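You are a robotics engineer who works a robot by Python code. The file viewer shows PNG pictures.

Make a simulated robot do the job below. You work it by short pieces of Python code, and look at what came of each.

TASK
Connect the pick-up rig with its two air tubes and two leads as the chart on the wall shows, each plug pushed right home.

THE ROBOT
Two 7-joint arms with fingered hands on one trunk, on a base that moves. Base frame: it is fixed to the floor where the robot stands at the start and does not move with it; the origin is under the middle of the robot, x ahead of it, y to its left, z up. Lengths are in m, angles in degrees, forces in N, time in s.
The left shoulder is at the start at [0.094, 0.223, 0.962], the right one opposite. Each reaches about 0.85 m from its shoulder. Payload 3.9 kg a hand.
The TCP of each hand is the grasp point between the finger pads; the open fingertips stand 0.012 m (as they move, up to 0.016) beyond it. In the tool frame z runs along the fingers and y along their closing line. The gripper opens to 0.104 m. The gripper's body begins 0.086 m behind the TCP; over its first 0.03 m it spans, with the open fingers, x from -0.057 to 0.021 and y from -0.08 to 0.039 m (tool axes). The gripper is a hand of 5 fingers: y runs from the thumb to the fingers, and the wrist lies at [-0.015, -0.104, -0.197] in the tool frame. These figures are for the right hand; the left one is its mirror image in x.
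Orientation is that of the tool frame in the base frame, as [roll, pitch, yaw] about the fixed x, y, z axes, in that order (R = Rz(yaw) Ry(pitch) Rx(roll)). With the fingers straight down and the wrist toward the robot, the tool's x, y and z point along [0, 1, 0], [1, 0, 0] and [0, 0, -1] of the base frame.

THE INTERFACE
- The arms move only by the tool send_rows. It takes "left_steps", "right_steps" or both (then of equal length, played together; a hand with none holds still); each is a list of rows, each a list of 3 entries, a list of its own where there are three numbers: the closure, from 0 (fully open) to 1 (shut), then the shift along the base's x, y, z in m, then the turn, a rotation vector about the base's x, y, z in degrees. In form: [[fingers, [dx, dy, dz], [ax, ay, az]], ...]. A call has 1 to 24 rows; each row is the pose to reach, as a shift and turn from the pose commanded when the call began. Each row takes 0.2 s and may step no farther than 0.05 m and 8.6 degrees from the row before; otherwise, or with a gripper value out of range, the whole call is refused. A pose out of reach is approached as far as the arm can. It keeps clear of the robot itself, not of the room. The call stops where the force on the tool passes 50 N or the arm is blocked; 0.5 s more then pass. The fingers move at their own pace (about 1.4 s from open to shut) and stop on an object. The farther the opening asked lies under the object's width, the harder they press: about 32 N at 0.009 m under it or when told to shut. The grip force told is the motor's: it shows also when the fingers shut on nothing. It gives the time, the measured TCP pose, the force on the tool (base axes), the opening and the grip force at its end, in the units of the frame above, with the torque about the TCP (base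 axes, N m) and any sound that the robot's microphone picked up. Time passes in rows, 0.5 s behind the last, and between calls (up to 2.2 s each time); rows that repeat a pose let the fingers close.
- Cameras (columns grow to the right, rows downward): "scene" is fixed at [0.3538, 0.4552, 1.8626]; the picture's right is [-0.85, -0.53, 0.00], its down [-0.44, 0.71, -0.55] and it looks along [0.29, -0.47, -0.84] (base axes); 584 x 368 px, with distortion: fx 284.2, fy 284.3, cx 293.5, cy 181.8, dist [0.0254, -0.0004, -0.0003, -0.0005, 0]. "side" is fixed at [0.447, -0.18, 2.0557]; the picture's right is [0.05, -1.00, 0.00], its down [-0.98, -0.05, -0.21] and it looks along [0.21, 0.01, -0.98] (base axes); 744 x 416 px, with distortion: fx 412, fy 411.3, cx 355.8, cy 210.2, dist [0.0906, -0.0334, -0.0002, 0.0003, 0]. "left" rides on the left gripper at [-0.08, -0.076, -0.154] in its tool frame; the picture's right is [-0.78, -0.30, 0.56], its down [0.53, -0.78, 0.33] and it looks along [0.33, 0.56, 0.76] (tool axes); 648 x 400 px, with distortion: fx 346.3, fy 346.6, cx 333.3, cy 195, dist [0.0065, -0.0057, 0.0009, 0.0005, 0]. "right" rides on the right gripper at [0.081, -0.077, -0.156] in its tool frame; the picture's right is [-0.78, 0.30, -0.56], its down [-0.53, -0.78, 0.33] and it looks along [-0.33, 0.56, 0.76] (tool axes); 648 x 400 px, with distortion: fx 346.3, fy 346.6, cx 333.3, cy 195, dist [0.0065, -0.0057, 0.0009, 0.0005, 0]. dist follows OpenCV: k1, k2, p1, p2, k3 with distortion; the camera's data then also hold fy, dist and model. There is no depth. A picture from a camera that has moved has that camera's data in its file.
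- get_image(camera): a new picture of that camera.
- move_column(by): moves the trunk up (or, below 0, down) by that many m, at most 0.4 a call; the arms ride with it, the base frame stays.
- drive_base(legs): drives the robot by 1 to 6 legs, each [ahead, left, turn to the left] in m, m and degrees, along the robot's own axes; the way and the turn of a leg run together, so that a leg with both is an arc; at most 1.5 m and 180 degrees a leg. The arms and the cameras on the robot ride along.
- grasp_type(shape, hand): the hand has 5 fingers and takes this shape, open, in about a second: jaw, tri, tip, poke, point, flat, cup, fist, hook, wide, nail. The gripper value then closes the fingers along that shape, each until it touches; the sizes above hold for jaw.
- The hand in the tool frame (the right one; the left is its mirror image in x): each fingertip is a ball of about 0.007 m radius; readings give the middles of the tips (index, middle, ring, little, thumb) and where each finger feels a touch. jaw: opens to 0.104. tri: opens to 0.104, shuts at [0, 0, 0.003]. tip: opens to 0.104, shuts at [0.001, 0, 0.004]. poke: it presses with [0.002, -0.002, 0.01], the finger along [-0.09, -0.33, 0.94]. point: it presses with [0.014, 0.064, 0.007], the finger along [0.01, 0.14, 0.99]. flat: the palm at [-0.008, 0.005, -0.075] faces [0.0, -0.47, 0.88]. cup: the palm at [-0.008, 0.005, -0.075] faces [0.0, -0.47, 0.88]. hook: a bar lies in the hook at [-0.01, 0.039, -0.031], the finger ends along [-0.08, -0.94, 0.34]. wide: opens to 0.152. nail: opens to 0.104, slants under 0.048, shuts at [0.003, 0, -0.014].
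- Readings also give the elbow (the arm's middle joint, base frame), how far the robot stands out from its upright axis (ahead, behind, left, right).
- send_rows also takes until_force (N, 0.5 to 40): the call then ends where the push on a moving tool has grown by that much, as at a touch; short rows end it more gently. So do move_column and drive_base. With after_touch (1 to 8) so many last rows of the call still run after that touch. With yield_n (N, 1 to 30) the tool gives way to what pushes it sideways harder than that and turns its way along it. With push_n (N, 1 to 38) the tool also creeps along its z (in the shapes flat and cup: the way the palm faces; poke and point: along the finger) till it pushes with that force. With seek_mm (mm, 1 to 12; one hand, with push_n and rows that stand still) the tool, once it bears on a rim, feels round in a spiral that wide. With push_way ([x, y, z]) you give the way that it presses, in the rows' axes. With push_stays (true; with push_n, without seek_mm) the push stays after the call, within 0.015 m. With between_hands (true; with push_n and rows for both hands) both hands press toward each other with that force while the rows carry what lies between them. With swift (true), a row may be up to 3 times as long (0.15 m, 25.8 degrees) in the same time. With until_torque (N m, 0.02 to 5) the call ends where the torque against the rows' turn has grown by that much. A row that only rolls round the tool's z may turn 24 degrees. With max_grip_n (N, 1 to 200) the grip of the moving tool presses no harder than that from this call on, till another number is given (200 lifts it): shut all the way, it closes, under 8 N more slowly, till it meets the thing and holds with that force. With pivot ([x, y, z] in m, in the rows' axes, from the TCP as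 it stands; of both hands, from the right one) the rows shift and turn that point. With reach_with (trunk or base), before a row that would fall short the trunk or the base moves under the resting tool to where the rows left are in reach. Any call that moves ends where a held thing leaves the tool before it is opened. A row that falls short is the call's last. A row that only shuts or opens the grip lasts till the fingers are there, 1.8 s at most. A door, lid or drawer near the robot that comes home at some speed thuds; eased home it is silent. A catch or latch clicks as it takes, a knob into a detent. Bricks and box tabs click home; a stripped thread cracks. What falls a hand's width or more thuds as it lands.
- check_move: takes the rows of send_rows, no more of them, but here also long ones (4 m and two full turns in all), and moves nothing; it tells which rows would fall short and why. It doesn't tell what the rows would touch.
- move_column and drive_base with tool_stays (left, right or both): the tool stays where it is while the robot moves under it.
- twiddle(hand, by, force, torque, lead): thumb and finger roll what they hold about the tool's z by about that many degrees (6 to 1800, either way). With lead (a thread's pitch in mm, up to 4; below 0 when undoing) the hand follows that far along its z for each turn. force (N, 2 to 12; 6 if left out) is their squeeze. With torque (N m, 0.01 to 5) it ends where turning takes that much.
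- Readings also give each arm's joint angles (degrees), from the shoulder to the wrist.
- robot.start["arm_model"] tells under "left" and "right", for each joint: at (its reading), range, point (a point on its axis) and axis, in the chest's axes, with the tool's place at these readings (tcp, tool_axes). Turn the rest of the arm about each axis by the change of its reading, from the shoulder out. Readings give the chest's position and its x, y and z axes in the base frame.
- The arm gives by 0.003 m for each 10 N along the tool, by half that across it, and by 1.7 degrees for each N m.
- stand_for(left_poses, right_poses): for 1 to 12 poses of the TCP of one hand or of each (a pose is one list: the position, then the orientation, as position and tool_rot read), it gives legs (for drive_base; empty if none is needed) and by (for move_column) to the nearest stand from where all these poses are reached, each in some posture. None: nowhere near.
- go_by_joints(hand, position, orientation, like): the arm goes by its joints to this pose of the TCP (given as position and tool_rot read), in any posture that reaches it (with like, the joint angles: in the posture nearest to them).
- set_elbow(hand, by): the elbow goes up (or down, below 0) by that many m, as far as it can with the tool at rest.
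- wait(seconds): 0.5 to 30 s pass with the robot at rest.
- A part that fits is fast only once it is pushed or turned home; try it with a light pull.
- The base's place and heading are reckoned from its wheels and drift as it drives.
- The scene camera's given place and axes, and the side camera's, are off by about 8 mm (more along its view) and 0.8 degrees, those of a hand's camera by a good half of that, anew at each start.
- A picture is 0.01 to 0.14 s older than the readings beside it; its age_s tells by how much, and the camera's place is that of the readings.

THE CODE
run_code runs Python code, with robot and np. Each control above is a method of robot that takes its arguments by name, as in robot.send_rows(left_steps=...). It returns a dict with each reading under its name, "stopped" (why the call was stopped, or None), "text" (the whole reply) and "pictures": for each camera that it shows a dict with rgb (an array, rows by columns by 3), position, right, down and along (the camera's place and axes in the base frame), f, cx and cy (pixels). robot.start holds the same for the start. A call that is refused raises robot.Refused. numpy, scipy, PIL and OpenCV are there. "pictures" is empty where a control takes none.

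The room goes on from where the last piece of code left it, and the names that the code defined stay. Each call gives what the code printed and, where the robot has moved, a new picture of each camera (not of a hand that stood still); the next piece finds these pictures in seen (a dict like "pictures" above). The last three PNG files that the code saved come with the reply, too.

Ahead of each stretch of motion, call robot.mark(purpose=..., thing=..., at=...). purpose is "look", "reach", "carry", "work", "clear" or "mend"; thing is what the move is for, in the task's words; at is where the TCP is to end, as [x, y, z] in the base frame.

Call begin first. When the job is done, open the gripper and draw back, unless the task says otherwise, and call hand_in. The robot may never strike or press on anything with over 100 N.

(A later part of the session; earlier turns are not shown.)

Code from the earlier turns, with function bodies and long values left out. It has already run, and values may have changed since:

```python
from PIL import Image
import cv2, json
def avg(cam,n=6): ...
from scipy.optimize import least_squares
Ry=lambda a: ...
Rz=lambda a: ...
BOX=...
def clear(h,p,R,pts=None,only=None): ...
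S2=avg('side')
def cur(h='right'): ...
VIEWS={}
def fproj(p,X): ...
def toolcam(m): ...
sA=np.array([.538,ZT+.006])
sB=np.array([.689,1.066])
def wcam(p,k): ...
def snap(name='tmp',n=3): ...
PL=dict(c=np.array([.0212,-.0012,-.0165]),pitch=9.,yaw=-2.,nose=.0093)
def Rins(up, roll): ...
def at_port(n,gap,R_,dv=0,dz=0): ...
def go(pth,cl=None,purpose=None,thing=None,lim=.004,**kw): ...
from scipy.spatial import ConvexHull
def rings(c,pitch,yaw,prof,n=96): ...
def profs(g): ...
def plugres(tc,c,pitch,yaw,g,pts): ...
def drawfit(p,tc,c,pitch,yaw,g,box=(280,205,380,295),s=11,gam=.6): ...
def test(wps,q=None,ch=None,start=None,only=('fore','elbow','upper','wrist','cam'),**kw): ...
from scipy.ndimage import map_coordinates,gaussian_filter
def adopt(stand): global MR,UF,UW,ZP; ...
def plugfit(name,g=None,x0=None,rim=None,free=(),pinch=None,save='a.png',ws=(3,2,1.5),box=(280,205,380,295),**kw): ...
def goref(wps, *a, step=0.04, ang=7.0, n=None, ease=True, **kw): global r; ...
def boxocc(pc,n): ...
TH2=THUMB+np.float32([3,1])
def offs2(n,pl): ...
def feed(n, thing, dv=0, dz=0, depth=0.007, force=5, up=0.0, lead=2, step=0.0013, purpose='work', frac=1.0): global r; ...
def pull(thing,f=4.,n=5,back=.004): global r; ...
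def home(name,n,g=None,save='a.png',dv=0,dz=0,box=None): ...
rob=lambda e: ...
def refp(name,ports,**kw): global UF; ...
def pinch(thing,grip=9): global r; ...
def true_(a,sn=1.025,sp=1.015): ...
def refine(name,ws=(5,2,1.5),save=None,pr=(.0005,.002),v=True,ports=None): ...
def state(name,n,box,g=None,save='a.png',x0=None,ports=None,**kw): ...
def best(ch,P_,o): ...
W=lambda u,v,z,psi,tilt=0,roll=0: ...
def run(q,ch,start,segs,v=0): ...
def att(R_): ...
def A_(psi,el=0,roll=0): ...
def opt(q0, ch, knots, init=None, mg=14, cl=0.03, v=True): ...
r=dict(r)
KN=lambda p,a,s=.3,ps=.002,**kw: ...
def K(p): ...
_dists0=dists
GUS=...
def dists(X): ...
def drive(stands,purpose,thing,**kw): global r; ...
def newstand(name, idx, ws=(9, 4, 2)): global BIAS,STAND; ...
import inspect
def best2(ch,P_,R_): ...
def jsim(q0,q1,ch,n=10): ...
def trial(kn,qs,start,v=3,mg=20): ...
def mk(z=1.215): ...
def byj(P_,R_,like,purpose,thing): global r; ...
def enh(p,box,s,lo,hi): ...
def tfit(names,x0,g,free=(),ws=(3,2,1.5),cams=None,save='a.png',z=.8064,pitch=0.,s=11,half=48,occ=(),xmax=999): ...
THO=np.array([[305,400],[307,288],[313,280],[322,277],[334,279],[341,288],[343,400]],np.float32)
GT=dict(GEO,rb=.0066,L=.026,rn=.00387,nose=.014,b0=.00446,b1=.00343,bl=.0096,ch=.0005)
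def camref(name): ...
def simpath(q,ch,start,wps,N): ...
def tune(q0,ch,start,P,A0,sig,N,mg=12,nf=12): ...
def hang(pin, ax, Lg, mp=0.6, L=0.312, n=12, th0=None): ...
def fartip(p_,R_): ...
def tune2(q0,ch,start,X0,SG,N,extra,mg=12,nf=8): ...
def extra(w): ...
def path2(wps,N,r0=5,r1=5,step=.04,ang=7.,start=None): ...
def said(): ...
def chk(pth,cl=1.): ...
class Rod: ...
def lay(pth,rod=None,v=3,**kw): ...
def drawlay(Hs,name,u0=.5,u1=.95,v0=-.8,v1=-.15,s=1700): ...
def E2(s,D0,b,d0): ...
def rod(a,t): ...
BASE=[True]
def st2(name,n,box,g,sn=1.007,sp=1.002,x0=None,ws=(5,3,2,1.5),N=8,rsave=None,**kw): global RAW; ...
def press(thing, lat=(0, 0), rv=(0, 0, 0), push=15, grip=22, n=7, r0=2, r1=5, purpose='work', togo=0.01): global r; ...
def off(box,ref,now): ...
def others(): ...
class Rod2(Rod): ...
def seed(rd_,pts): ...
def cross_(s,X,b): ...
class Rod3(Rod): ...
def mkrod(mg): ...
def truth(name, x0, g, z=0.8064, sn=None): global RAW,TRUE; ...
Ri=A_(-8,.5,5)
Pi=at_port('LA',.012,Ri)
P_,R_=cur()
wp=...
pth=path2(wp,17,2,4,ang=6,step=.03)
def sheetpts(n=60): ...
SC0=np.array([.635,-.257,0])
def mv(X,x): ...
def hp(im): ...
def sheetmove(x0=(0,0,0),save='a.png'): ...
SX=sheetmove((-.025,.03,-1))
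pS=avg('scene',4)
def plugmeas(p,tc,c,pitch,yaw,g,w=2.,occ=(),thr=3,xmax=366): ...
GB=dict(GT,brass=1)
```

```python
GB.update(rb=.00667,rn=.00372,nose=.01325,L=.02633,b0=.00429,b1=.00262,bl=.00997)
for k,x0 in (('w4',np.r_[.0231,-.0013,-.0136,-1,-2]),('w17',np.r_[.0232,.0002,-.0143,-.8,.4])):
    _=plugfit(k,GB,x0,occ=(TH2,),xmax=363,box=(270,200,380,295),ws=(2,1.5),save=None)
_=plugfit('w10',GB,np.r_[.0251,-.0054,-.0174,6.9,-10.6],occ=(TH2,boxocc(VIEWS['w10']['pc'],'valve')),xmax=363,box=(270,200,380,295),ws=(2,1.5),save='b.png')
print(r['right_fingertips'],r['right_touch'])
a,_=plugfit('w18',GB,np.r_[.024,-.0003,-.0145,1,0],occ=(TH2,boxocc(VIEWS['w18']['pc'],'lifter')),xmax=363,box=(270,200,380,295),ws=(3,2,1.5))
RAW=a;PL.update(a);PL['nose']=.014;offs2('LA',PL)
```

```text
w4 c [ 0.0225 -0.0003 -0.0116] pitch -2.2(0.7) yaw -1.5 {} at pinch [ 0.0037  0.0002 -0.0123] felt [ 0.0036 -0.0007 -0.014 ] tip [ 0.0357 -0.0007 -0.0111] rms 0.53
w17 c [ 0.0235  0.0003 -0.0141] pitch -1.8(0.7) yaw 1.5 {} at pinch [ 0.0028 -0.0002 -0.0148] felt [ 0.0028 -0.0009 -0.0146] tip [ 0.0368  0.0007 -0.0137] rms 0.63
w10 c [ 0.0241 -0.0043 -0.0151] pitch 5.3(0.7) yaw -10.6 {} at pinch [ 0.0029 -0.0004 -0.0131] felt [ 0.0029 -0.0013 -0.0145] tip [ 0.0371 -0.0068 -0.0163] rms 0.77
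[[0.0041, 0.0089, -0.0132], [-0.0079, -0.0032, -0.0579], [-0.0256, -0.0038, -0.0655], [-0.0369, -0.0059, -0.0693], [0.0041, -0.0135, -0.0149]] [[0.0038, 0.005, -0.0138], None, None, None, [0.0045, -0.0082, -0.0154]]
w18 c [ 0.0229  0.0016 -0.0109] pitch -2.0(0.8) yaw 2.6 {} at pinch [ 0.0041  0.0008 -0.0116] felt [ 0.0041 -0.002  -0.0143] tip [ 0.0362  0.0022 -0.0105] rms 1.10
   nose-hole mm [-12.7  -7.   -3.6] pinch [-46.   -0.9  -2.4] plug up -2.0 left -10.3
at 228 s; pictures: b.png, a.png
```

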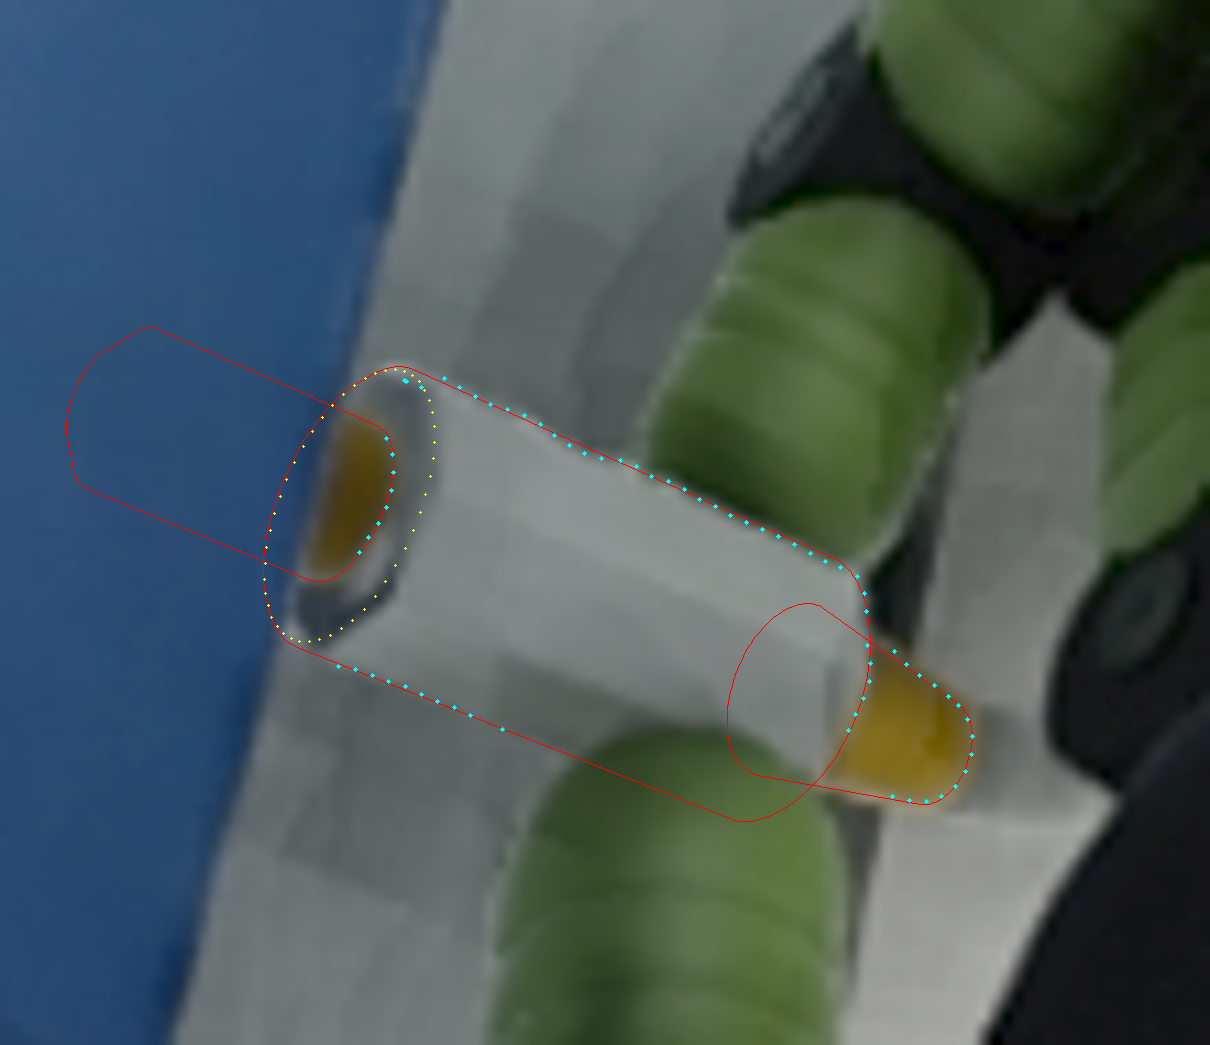

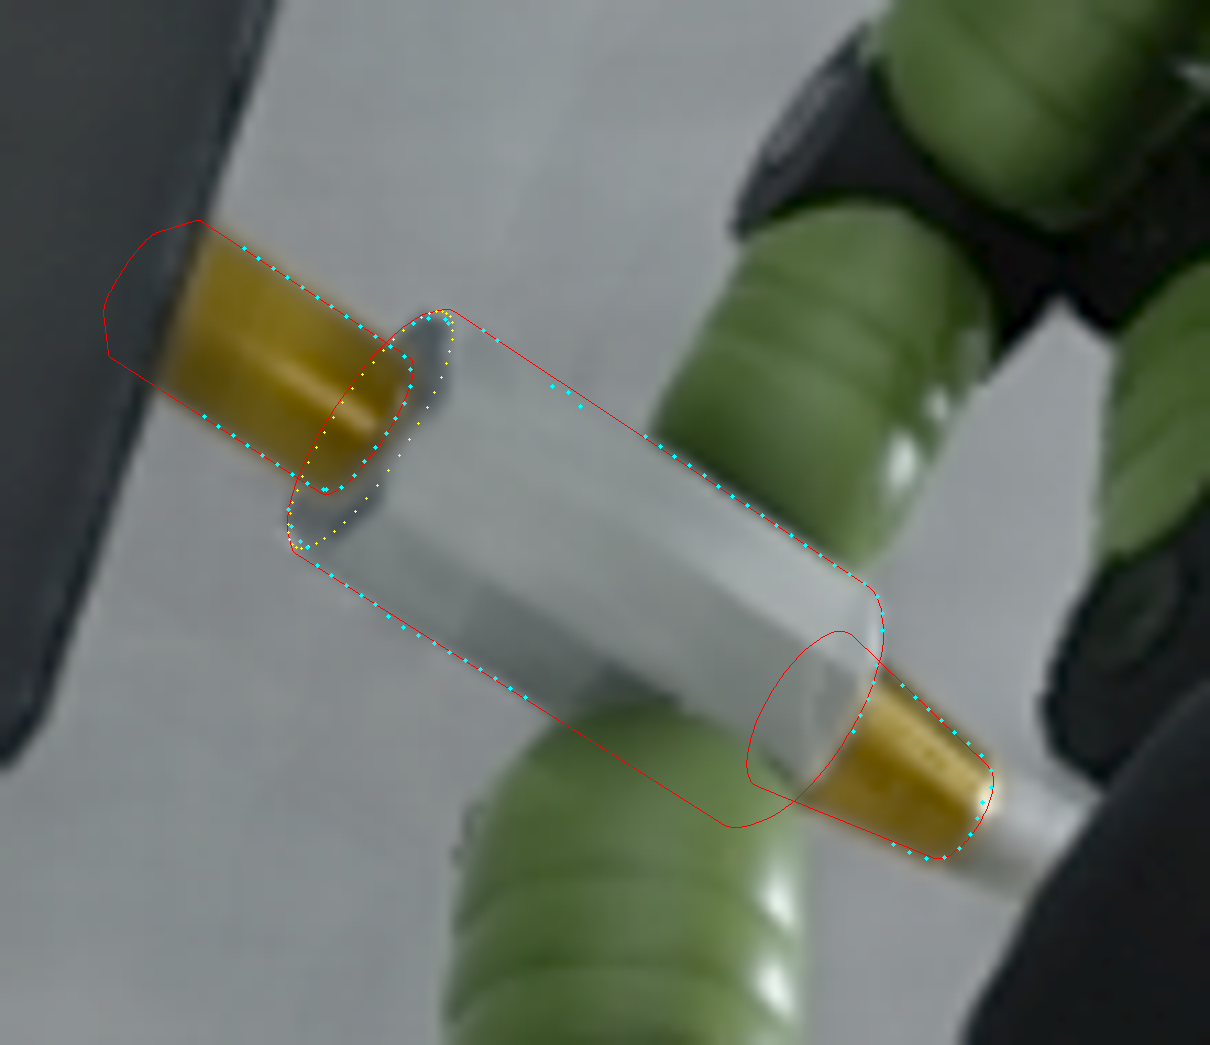

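```python
def pfit(name,g,x0,pin=(-.0006,-.0140),sp=(.0005,.0004),ws=(3,2,1.5),save='a.png',box=(270,200,380,295),occ=(),srb=.0002,xmax=363):
    p=VIEWS[name];tc=toolcam(MR);g=dict(g);rb0=g['rb'];x=np.r_[x0[:3],x0[3]/1000,x0[4]/1000,rb0]
    for w in ws:
        g['rb']=x[5];pts=plugmeas(p,tc,x[:3],x[3]*1000,x[4]*1000,g,w,occ=(TH2,)+tuple(occ),xmax=xmax)
        def res(x):
            g['rb']=x[5];a_=Rz(x[4]*1000)@Ry(x[3]*1000)@[1,0,0];q=x[:3]+a_*(.0033-x[0])/a_[0]
            return np.r_[rob(plugres(tc,x[:3],x[3]*1000,x[4]*1000,g,pts)/.4)/2,(q[1:]-pin)/sp,(x[5]-rb0)/srb]
        s_=least_squares(res,x,x_scale=.001);x=s_.x
    sd=np.sqrt(np.diag(np.linalg.inv(s_.jac.T@s_.jac)));a_=Rz(x[4]*1000)@Ry(x[3]*1000)@[1,0,0]
    print(name,'c',x[:3].round(4),'pitch %.1f(%.1f) yaw %.1f rb %.5f'%(x[3]*1000,sd[3]*1000,x[4]*1000,x[5]),'at pinch',(x[:3]+a_*(.0033-x[0])/a_[0]).round(4),'tip',(x[:3]+a_*g.get('tip',g['nose'])).round(4),'rms %.2f'%(np.sqrt(np.mean(s_.fun**2))*.8))
    if save:
        im=drawfit(p,tc,x[:3],x[3]*1000,x[4]*1000,g,box=box)
        for uv in np.vstack(list(pts.values())):cv2.circle(im,tuple(((uv+.5-box[:2])*11).round().astype(int).tolist()),2,(0,255,255),-1)
        Image.fromarray(im).save(save)
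    return dict(c=x[:3],pitch=x[3]*1000,yaw=x[4]*1000,nose=g.get('tip',g['nose']))
GB['tip']=.014
for G_ in (GB,GT):
    pfit('w4',G_,np.r_[.0231,-.0013,-.0136,-1,-2],save=None);pfit('w17',G_,np.r_[.0232,.0002,-.0143,-.8,.4],save=None)
    pfit('w10',G_,np.r_[.0251,-.0054,-.0174,6.9,-10.6],occ=[boxocc(VIEWS['w10']['pc'],'valve')],ws=(2,1.5),save=None)
    a=pfit('w18',G_,np.r_[.024,-.0003,-.0145,1,0],occ=[boxocc(VIEWS['w18']['pc'],'lifter')],ws=(2,1.5),save='a.png' if G_ is GB else 'b.png');offs2('LA',a)
print('table: w4 tip [0.0371 -0.0017 -0.0133]; w17 tip [0.0372 0.0002 -0.0141]')
```

```text
w4 c [ 0.0233 -0.0013 -0.0136] pitch -0.9(0.8) yaw -2.0 rb 0.00657 at pinch [ 0.0033 -0.0006 -0.0139] tip [ 0.0373 -0.0018 -0.0133] rms 0.19
w17 c [ 0.0232  0.0007 -0.0134] pitch -2.4(0.9) yaw 1.8 rb 0.00672 at pinch [ 0.0033  0.0001 -0.0142] tip [ 0.0372  0.0011 -0.0128] rms 0.24
w10 c [ 0.0245 -0.0049 -0.0161] pitch 5.8(0.7) yaw -10.8 rb 0.00659 at pinch [ 0.0033 -0.0008 -0.0139] tip [ 0.0382 -0.0075 -0.0175] rms 0.23
w18 c [ 0.0242  0.0001 -0.0138] pitch -0.3(0.9) yaw 1.7 rb 0.00657 at pinch [ 0.0033 -0.0005 -0.0139] tip [ 0.0382  0.0005 -0.0137] rms 0.24
   nose-hole mm [-11.2  -5.8  -0.2] pinch [-45.9   0.1  -0. ] plug up -0.2 left -9.6
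w4 c [ 0.0232 -0.0016 -0.0142] pitch 0.5(0.8) yaw -2.7 rb 0.00655 at pinch [ 0.0033 -0.0006 -0.014 ] tip [ 0.0371 -0.0022 -0.0144] rms 0.20
w17 c [ 0.0228  0.0008 -0.0131] pitch -3.1(1.0) yaw 1.8 rb 0.00671 at pinch [ 0.0033  0.0002 -0.0141] tip [ 0.0368  0.0012 -0.0123] rms 0.26
w10 c [ 0.0247 -0.0049 -0.0164] pitch 6.6(0.7) yaw -10.4 rb 0.00662 at pinch [ 0.0033 -0.0009 -0.0139] tip [ 0.0384 -0.0074 -0.0181] rms 0.28
w18 c [ 0.024  -0.0004 -0.0148] pitch 2.3(1.0) yaw 0.3 rb 0.00657 at pinch [ 0.0033 -0.0005 -0.0139] tip [ 0.038  -0.0003 -0.0153] rms 0.28
   nose-hole mm [-11.3  -5.1   1.5] pinch [-45.9   0.1  -0. ] plug up 2.5 left -8.5
table: w4 tip [0.0371 -0.0017 -0.0133]; w17 tip [0.0372 0.0002 -0.0141]
at 228 s; pictures: a.png, b.png
```

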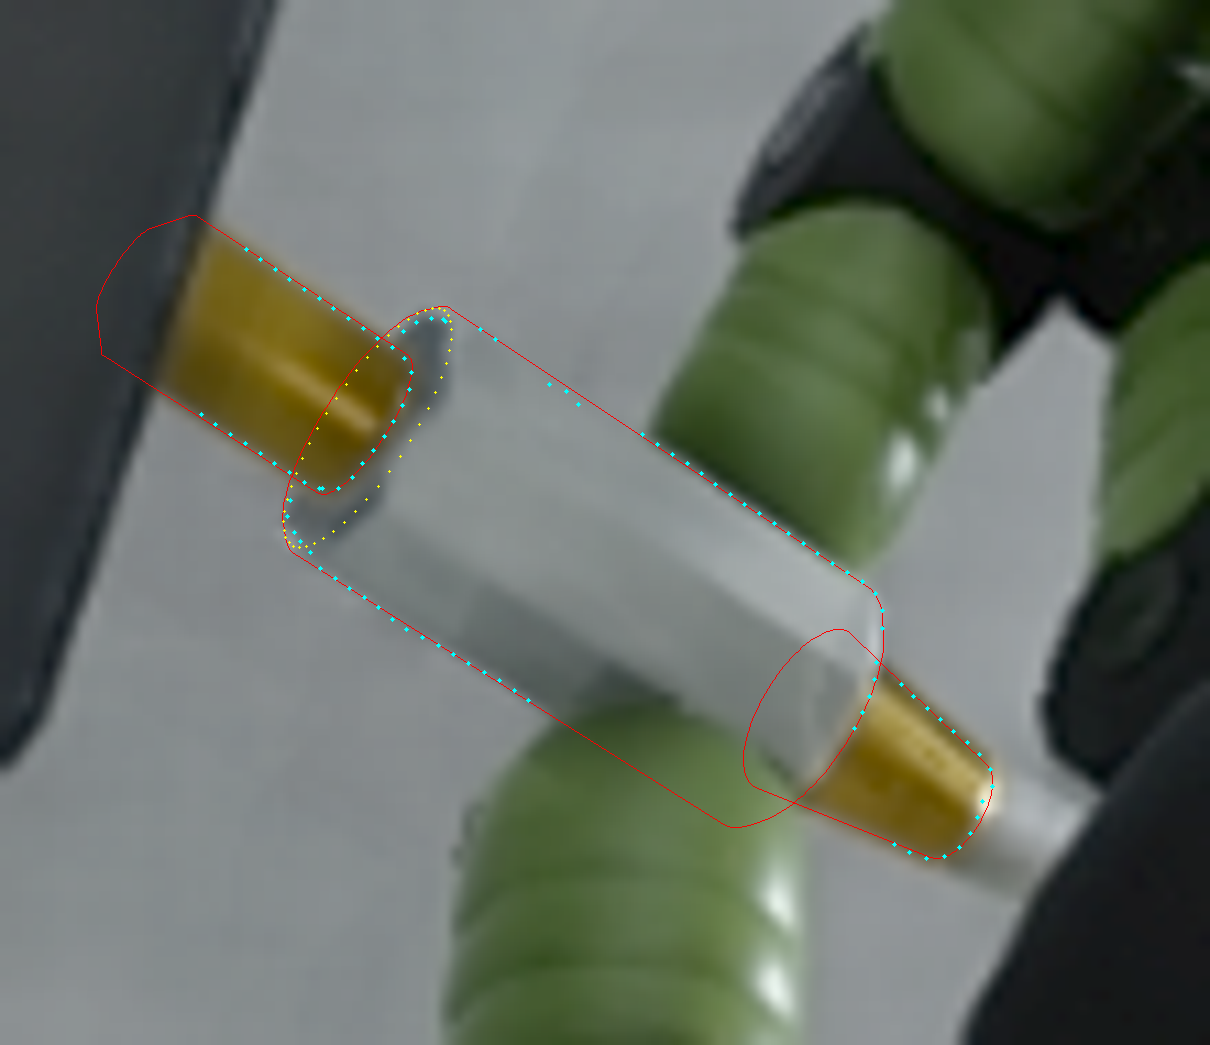

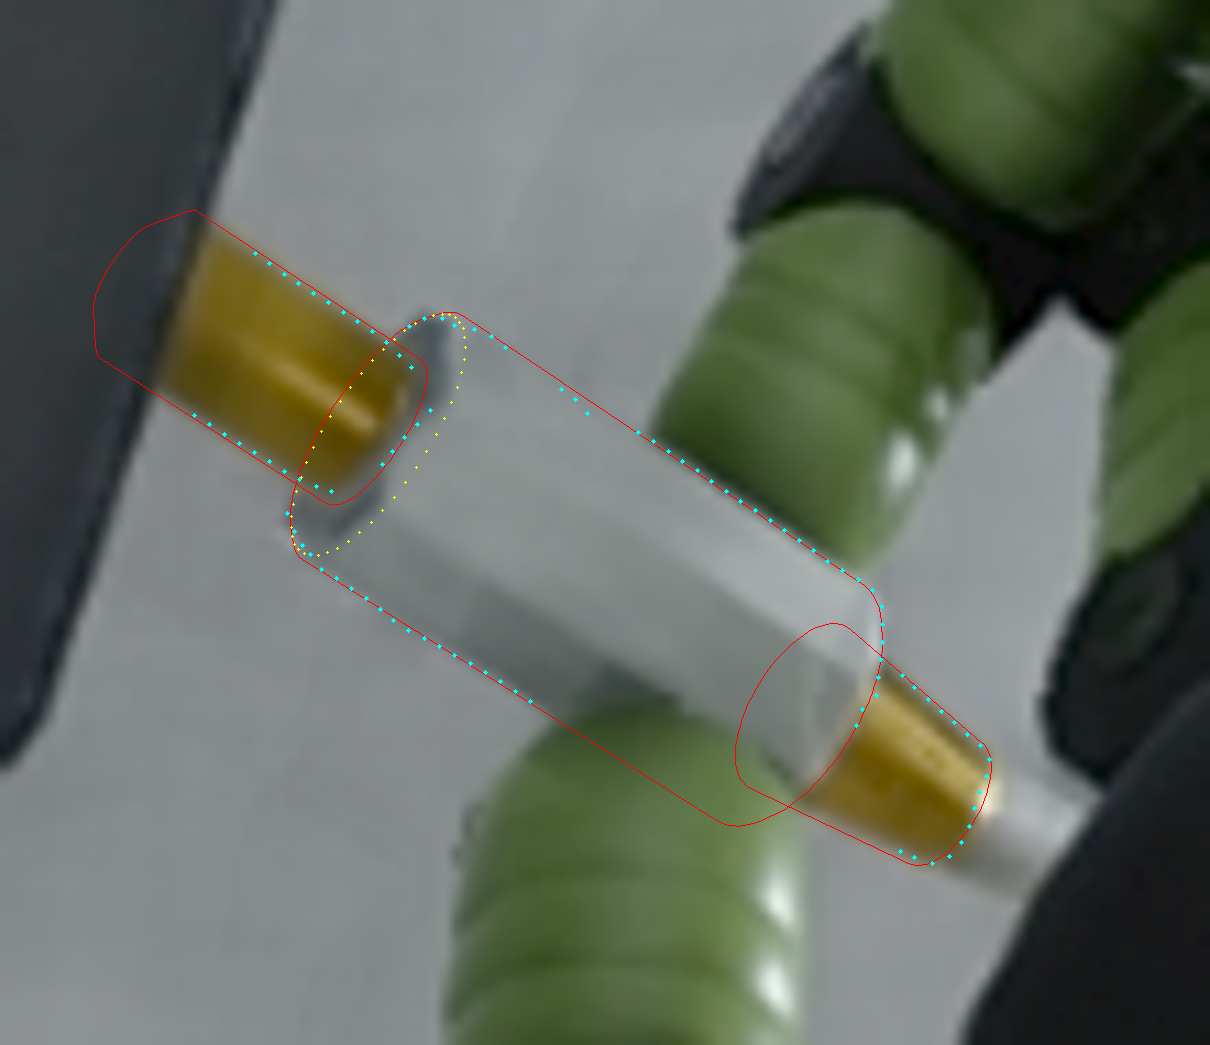

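```python
def st3(name,n,box,g,x0=None,ws=(4,3,2,1.5),N=8,rsave=None,**kw):
    global RAW
    snap(name,N);refine(name,save=rsave);x0=np.r_[RAW['c'],RAW['pitch'],RAW['yaw']] if x0 is None else x0
    RAW=pfit(name,g,x0,occ=[boxocc(VIEWS[name]['pc'],box)],ws=ws,**kw);PL.update(RAW);return offs2(n,PL)
# the stand's new place in my model
sA0,sB0=sA.copy(),sB.copy();GUS0=[(np.array([.7165,-.1314,.803]),np.array([.657,-.1314,1.])),(np.array([.721,-.3832,.803]),np.array([.666,-.3832,1.015]))]
src=inspect.getsource(_dists0).replace('def dists','def _dists0').replace('-.472-X[:,1],X[:,1]+.043','-.472+SX[1]-X[:,1],X[:,1]+.043-SX[1]').replace('uz=X[:,[0,2]]','uz=X[:,[0,2]]-[SX[0],0]');exec(src)
def dists(X):
    d=_dists0(X);Y=X-[SX[0],SX[1],0]
    for i,(a,b) in enumerate(GUS0):
        t=np.clip((Y-a)@(b-a)/((b-a)@(b-a)),0,1);e=Y-(a+t[:,None]*(b-a));e[:,0]=np.where((e[:,0]<0)&(Y[:,0]>.538+(Y[:,2]-.8056)*.58)&(Y[:,2]<b[2]),0,e[:,0]);d['gusset%d'%i]=np.linalg.norm(e,axis=1)-.002
    return d
def setsheet():
    GUS[:]=[(mv(a[None],SX)[0],mv(b[None],SX)[0]) for a,b in GUS0];BOX['plate']=([.535+SX[0],-.467+SX[1],.78],[.733+SX[0],-.048+SX[1],.8035])
setsheet()
RAW=pfit('w18',GB,np.r_[.024,-.0003,-.0145,1,0],occ=[boxocc(VIEWS['w18']['pc'],'lifter')],ws=(2,1.5),save=None);PL.update(RAW);PL['yaw']+=1.3;PL['c']=PL['c']+[0,.0005,0]
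Ri=Rins(0,5);Pi=at_port('LA',.006,Ri);print(att(Ri),Pi);test([(Pi,Ri)]);print(clear('right',Pi+[.02,0,0],Ri))
goref([(Pi,Ri)],1.,'carry','white tube to LIFTER AIR',n=4)
d=st3('w19','LA','lifter',GB)
```

```text
w18 c [ 0.0242  0.0001 -0.0138] pitch -0.3(0.9) yaw 1.7 rb 0.00657 at pinch [ 0.0033 -0.0005 -0.0139] tip [ 0.0382  0.0005 -0.0137] rms 0.24
[3, 1, 5] [ 0.7631 -0.4186  0.8255]
   rows 3 q [  44.   84.  -92.  118. -123.   84.   -1.] el [ 0.73 -0.56  1.23] (0.035, 'fore', 'sheet') (0.023, 'hand', 'lifter') miss 0.000
(0.003, 'hand', 'lifter')
t 228.7 stopped None | pos [0.7886, -0.3656, 0.8253] T [ 0.7633 -0.4158  0.8253] rot [-175.2, -0.9, 6.7] F [-0.6, 0.3, 0.4] w 0.0068 16.4 q [44.2, 84.5, -92.6, 118.3, -123.0, 83.7, -0.3] el [0.7678, -0.5125, 1.2261] chest [0.2961, -0.2214, 1.2656]
    right_touch : [[0.0043, 0.0052, -0.0141], None, None, None, [0.0028, -0.0076, -0.0156]]
    right joints allow a turn about the tool's z of : [240.0, -50.0]
   now [ 0.764  -0.4192  0.8253] aim [ 0.7631 -0.4186  0.8255] elbow [ 0.73 -0.57  1.23] (0.033, 'wrist', 'sheet')
w19 TCP [ 0.7627 -0.4193  0.8253] vs readings [-1.4  0.1 -0.4] sd [0.1 0.1 0.2] rot [0.05 0.05 0.07] [('v001', 13, 0.1), ('l010', 16, -0.2), ('l101', 11, 0.1), ('l111', 11, 0.1), ('l201', 20, 0.3), ('l211', 20, 0.1)] {}
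w19 c [ 0.0237 -0.001  -0.0141] pitch 0.6(0.9) yaw -1.4 rb 0.00659 at pinch [ 0.0033 -0.0005 -0.0139] tip [ 0.0377 -0.0014 -0.0143] rms 0.22
   nose-hole mm [-7.2  2.   0.6] pinch [-41.7  -0.5  -0.3] plug up 1.5 left 4.3
at 229 s; pictures: scene, right, side, a.png
```

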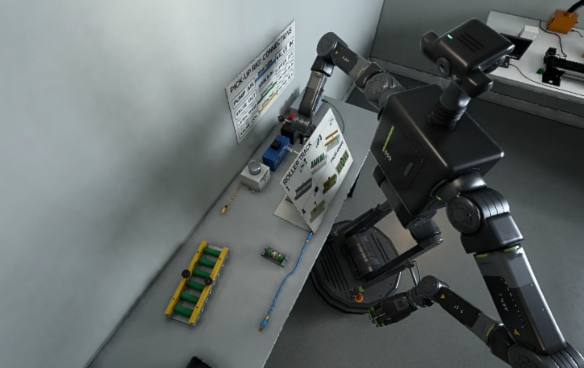

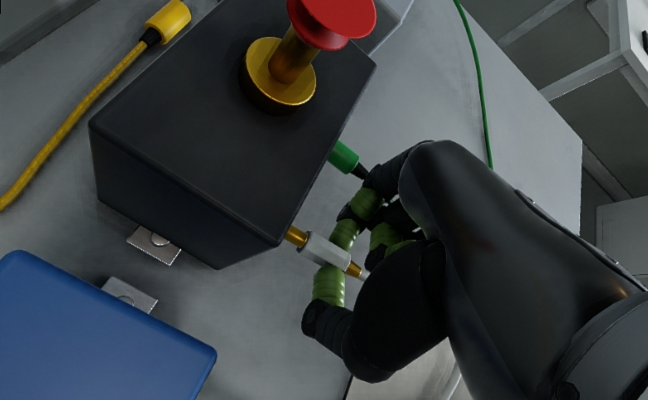

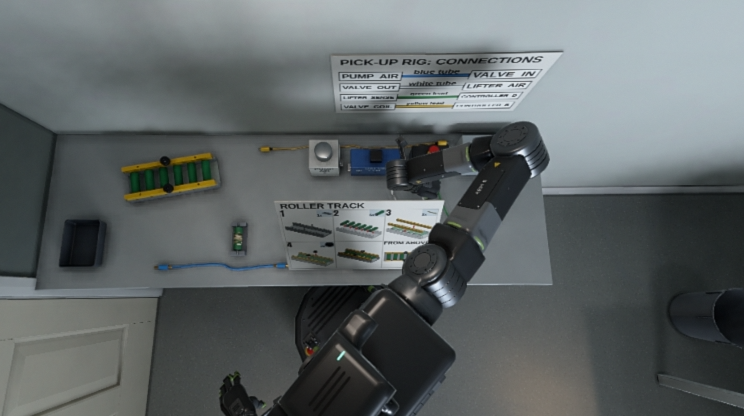

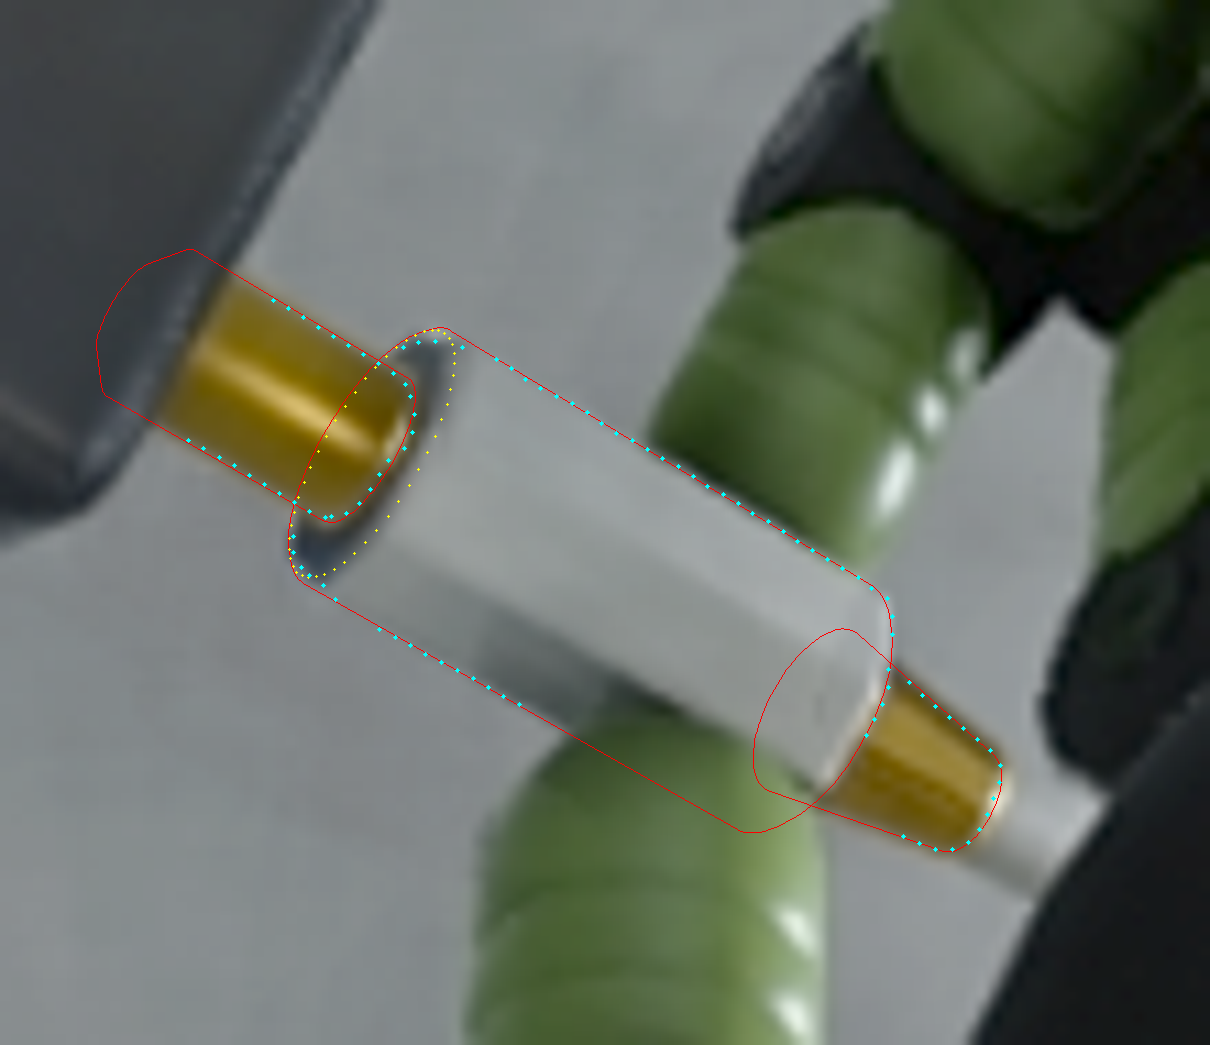

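```python
feed('LA','white tube into LIFTER AIR',dv=0,dz=0,depth=.011,force=3,lead=3,step=.0015,frac=.7)
d=st3('w20','LA','lifter',GB,ws=(3,2,1.5))
```

```text
rows 2 q [  45.   84.  -91.  113. -119.   84.   -3.] el [ 0.73 -0.56  1.23] (0.045, 'fore', 'sheet') (0.007, 'hand', 'lifter') miss 0.000
t 231.4 stopped stopped in row 10 (right hand): the force on the tool changed by as much as was asked; the commanded pose now lies on the row's line, as far along as the tool got | pos [0.7991, -0.365, 0.8252] T [ 0.7739 -0.4159  0.8252] rot [-175.1, 0.5, 3.9] F [0.2, -0.9, 0.0] w 0.0068 16.4 q [44.9, 84.2, -91.2, 115.0, -119.2, 83.7, -2.3] el [0.7658, -0.5098, 1.2303] chest [0.2963, -0.2215, 1.2656]
    right_touch : [[0.0031, 0.0052, -0.014], None, None, None, [0.0031, -0.0085, -0.0146]]
    right joints allow a turn about the tool's z of : [210.0, -50.0]
    stopped in row 10 (right hand) : the force on the tool changed by as much as was asked; the commanded pose now lies on the row's line, as far along as the tool got
   rows 12 F table [ 0.1 -0.9  0. ] []
w20 TCP [ 0.7741 -0.4192  0.8257] vs readings [-0.5  0.2  0.5] sd [0.1 0.1 0.3] rot [-0.1  -0.02  0.02] [('v000', 13, 0.2), ('v200', 20, -0.3), ('v210', 20, -0.3), ('l010', 15, -0.4), ('l111', 18, -0.0), ('l201', 19, 0.3), ('l211', 20, 0.1)] {}
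w20 c [ 0.0235 -0.0013 -0.0148] pitch 2.2(1.5) yaw -2.3 rb 0.00662 at pinch [ 0.0033 -0.0005 -0.014 ] tip [ 0.0374 -0.0018 -0.0153] rms 0.13
   nose-hole mm [4.4 0.6 1.4] pinch [-30.   -0.7   0.2] plug up 1.9 left 2.2
at 231 s; pictures: scene, right, side, a.png
```

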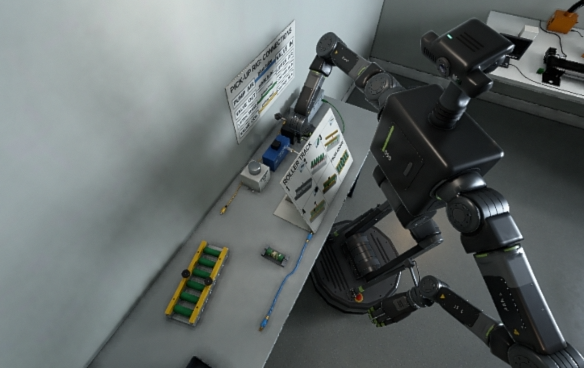

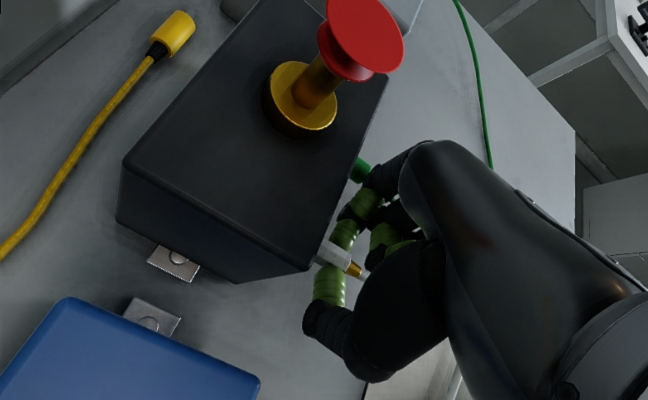

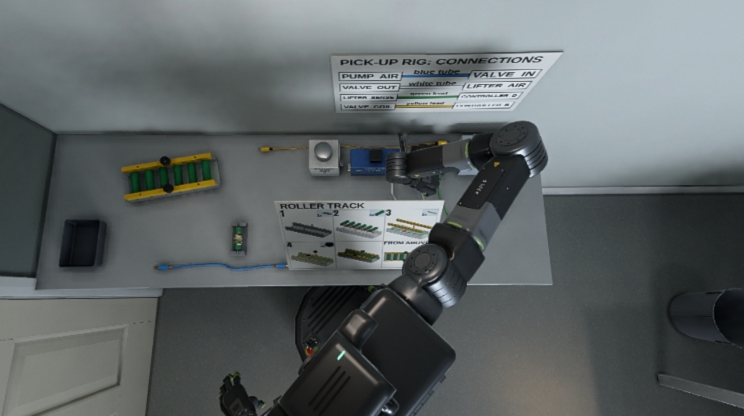

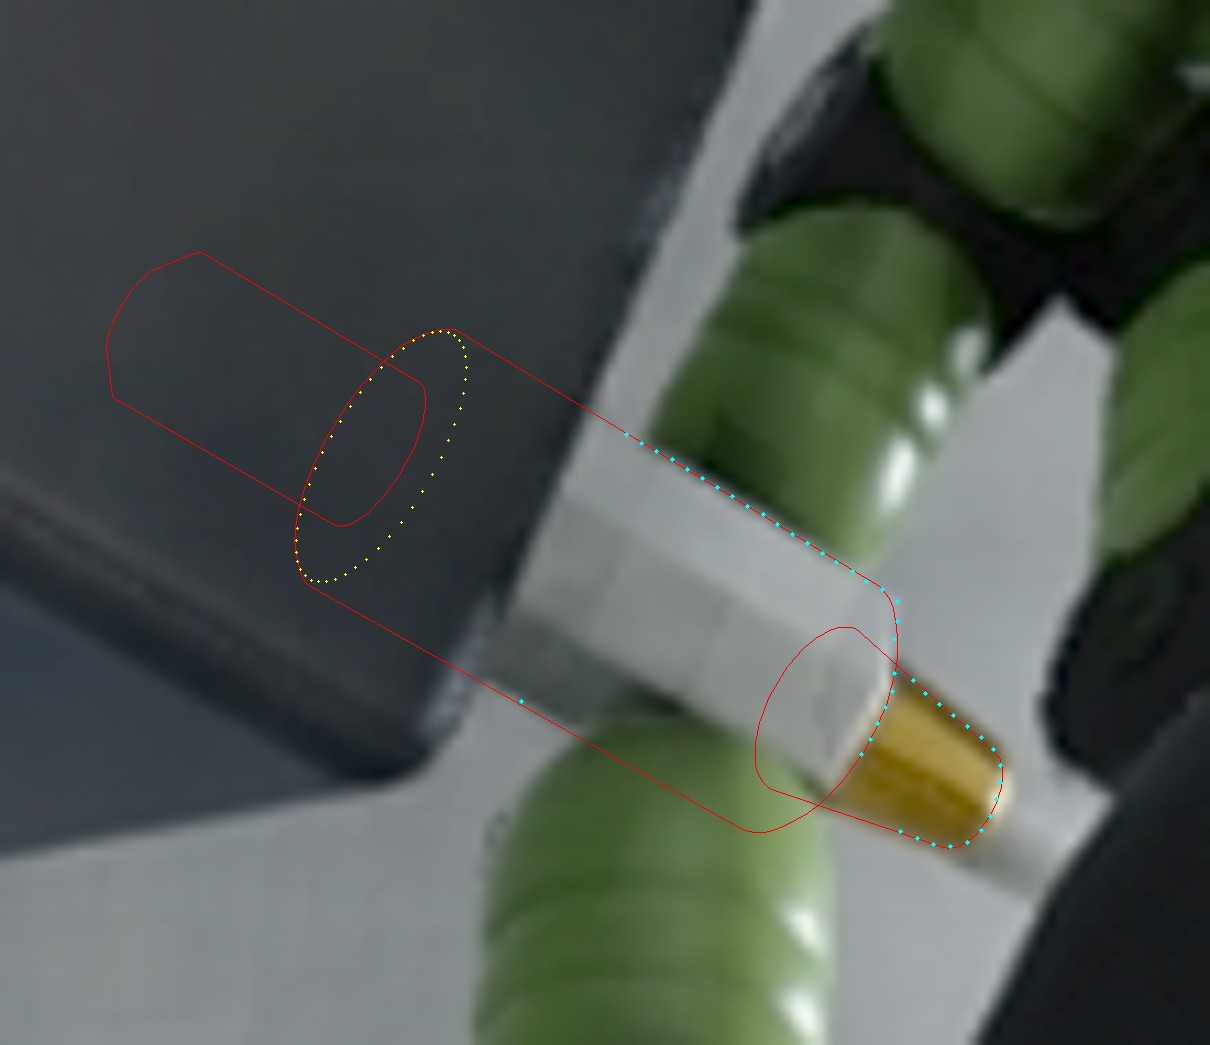

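```python
press('white tube into LIFTER AIR',lat=(.0003,0),push=19,grip=28,n=9)
d=st3('w21','LA','lifter',GB,ws=(3,2,1.5),save=None);home('w21','LA',GB,save='a.png',box=(300,215,390,300))
```

```text
end clearance (0.003, 'hand', 'lifter') [0, 0, 5]
t 233.4 stopped None | pos [0.8096, -0.3641, 0.8251] T [ 0.7844 -0.4156  0.8251] rot [-175.4, 0.7, 3.6] F [-15.0, -2.9, -0.1] w 0.0061 28.0 q [45.4, 83.5, -90.4, 112.0, -117.9, 83.8, -5.0] el [0.7709, -0.506, 1.225] chest [0.2931, -0.2221, 1.2644]
    left_mean force : [-0.22, -0.05, -0.11]
    right_mean force : [-11.56, -2.4, -0.55]
    right_touch : [[0.0034, 0.0058, -0.0145], None, None, None, [0.0019, -0.0071, -0.015]]
    right joints allow a turn about the tool's z of : [210.0, -60.0]
    heard : snap
   F table [-15.2  -1.9  -0.1] moved [10.5  0.2 -0.1]
    ['heard: snap']
w21 TCP [ 0.7853 -0.4185  0.8255] vs readings [-0.2  0.6  0.3] sd [0.1 0.1 0.3] rot [0.01 0.01 0.24] [('v001', 13, 0.4), ('v110', 8, -0.1), ('v210', 11, 0.1), ('l010', 15, -0.4), ('l111', 23, -0.1), ('l201', 14, 0.2), ('l211', 20, -0.6), ('c010', 5, 0.2)] {}
w21 c [ 0.0213 -0.0023 -0.0144] pitch 0.9(2.1) yaw -6.1 rb 0.00668 at pinch [ 0.0033 -0.0003 -0.0141] tip [ 0.0352 -0.0037 -0.0146] rms 0.22
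   nose-hole mm [13.4  3.3  0.5] pinch [-18.7  -0.1   0.1] plug up 0.7 left 6.1
at 233 s; pictures: scene, right, side, a.png
```

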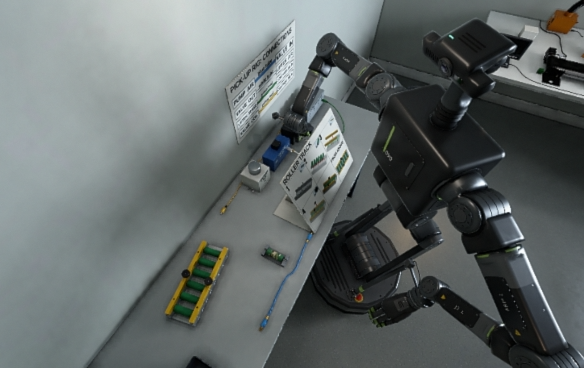

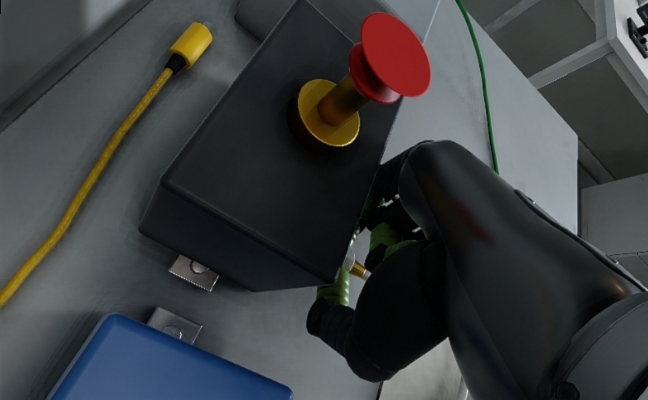

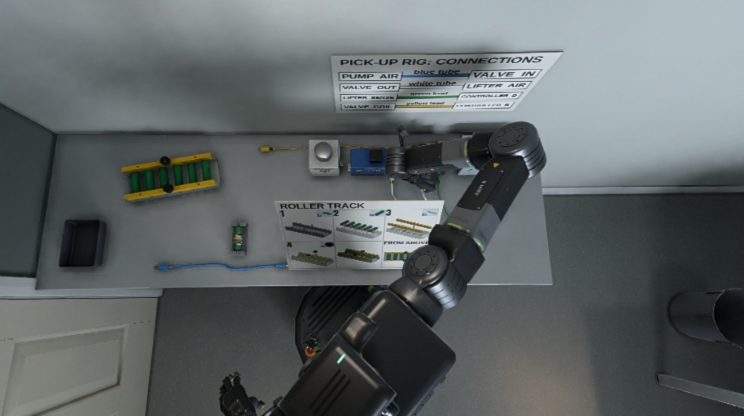

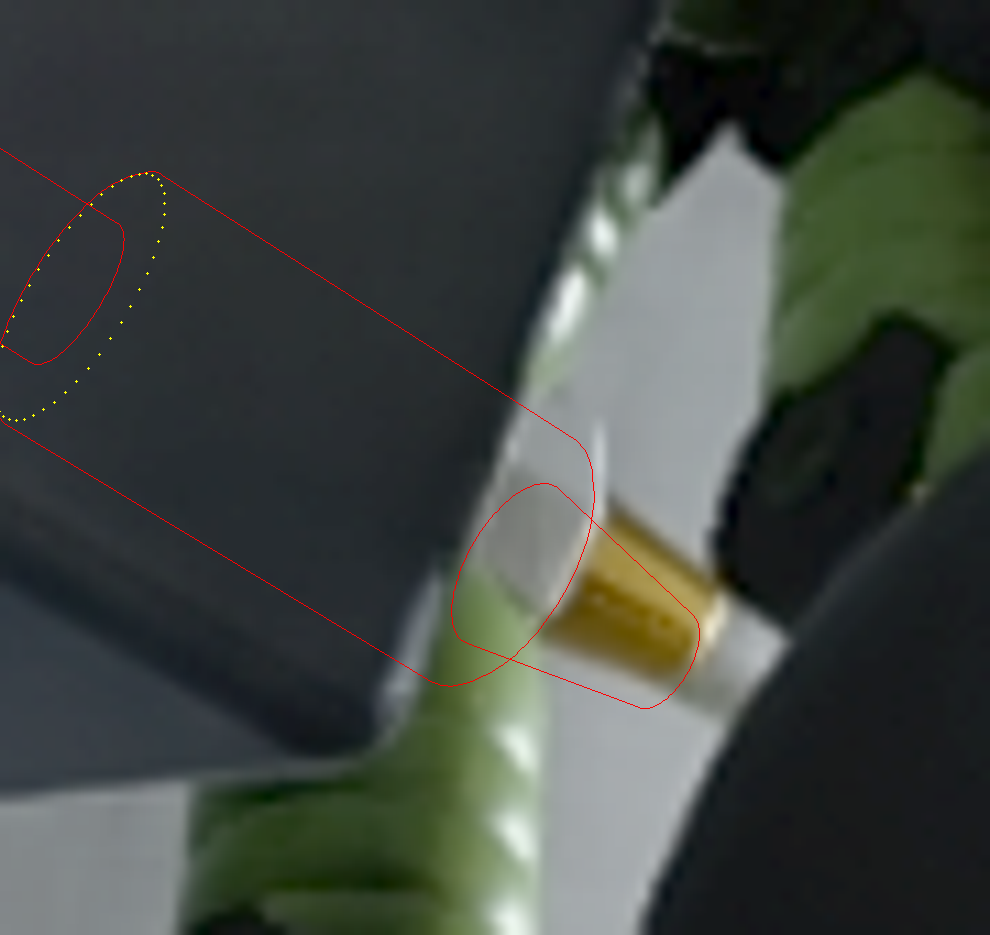

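```python
pull('white tube in LIFTER AIR',f=3.5,n=4,back=.005)
snap('w22',8);refine('w22');home('w22','LA',GB,save='a.png',box=(300,215,390,300))
SX=sheetmove(SX,save=None)
def crop(k,box,s):return np.array(Image.fromarray((255*(VIEWS[k]['rgb']/255.)**.7).astype(np.uint8)).crop(box).resize((int((box[2]-box[0])*s),int((box[3]-box[1])*s)),Image.BICUBIC))
Image.fromarray(np.vstack([np.hstack([crop('p3',(258,35,318,80),10),crop('p1',(170,0,230,45),10)]),np.hstack([crop('w22',(140,5,230,95),20/3),crop('m4',(285,5,335,55),12)])])).save('b.png')
```

```text
t 234.5 stopped None | pos [0.8066, -0.363, 0.825] T [ 0.7815 -0.4143  0.825 ] rot [-175.0, 0.2, 4.0] F [7.7, 1.3, -1.7] w 0.0061 27.9 q [44.9, 84.1, -90.4, 114.0, -118.9, 83.8, -3.2] el [0.7678, -0.5064, 1.2293] chest [0.2978, -0.2213, 1.2647]
    left_mean force : [-0.23, 0.1, 0.29]
    right_mean force : [6.18, 0.09, -0.78]
    right_touch : [[0.0044, 0.0065, -0.0143], None, None, None, [0.0036, -0.0074, -0.015]]
    right joints allow a turn about the tool's z of : [210.0, -50.0]
   F table [ 7.8  0.8 -1.7] moved [-2.9  1.3 -0.1] []
w22 TCP [ 0.782  -0.4179  0.8261] vs readings [-0.5  0.1  0.8] sd [0.1 0.1 0.3] rot [-0.03 -0.07  0.12] [('v001', 13, 0.1), ('v111', 5, -0.1), ('l010', 15, -0.3), ('l111', 23, 0.2), ('l201', 15, 0.2), ('l211', 19, -0.4)] {}
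sheet moved by u -0.0251 v 0.0294 turn -0.8  -> 0.0387 corners [0.0379, 0.0415, 0.0359, 0.0396]
at 234 s; pictures: scene, right, side, a.png, b.png
```

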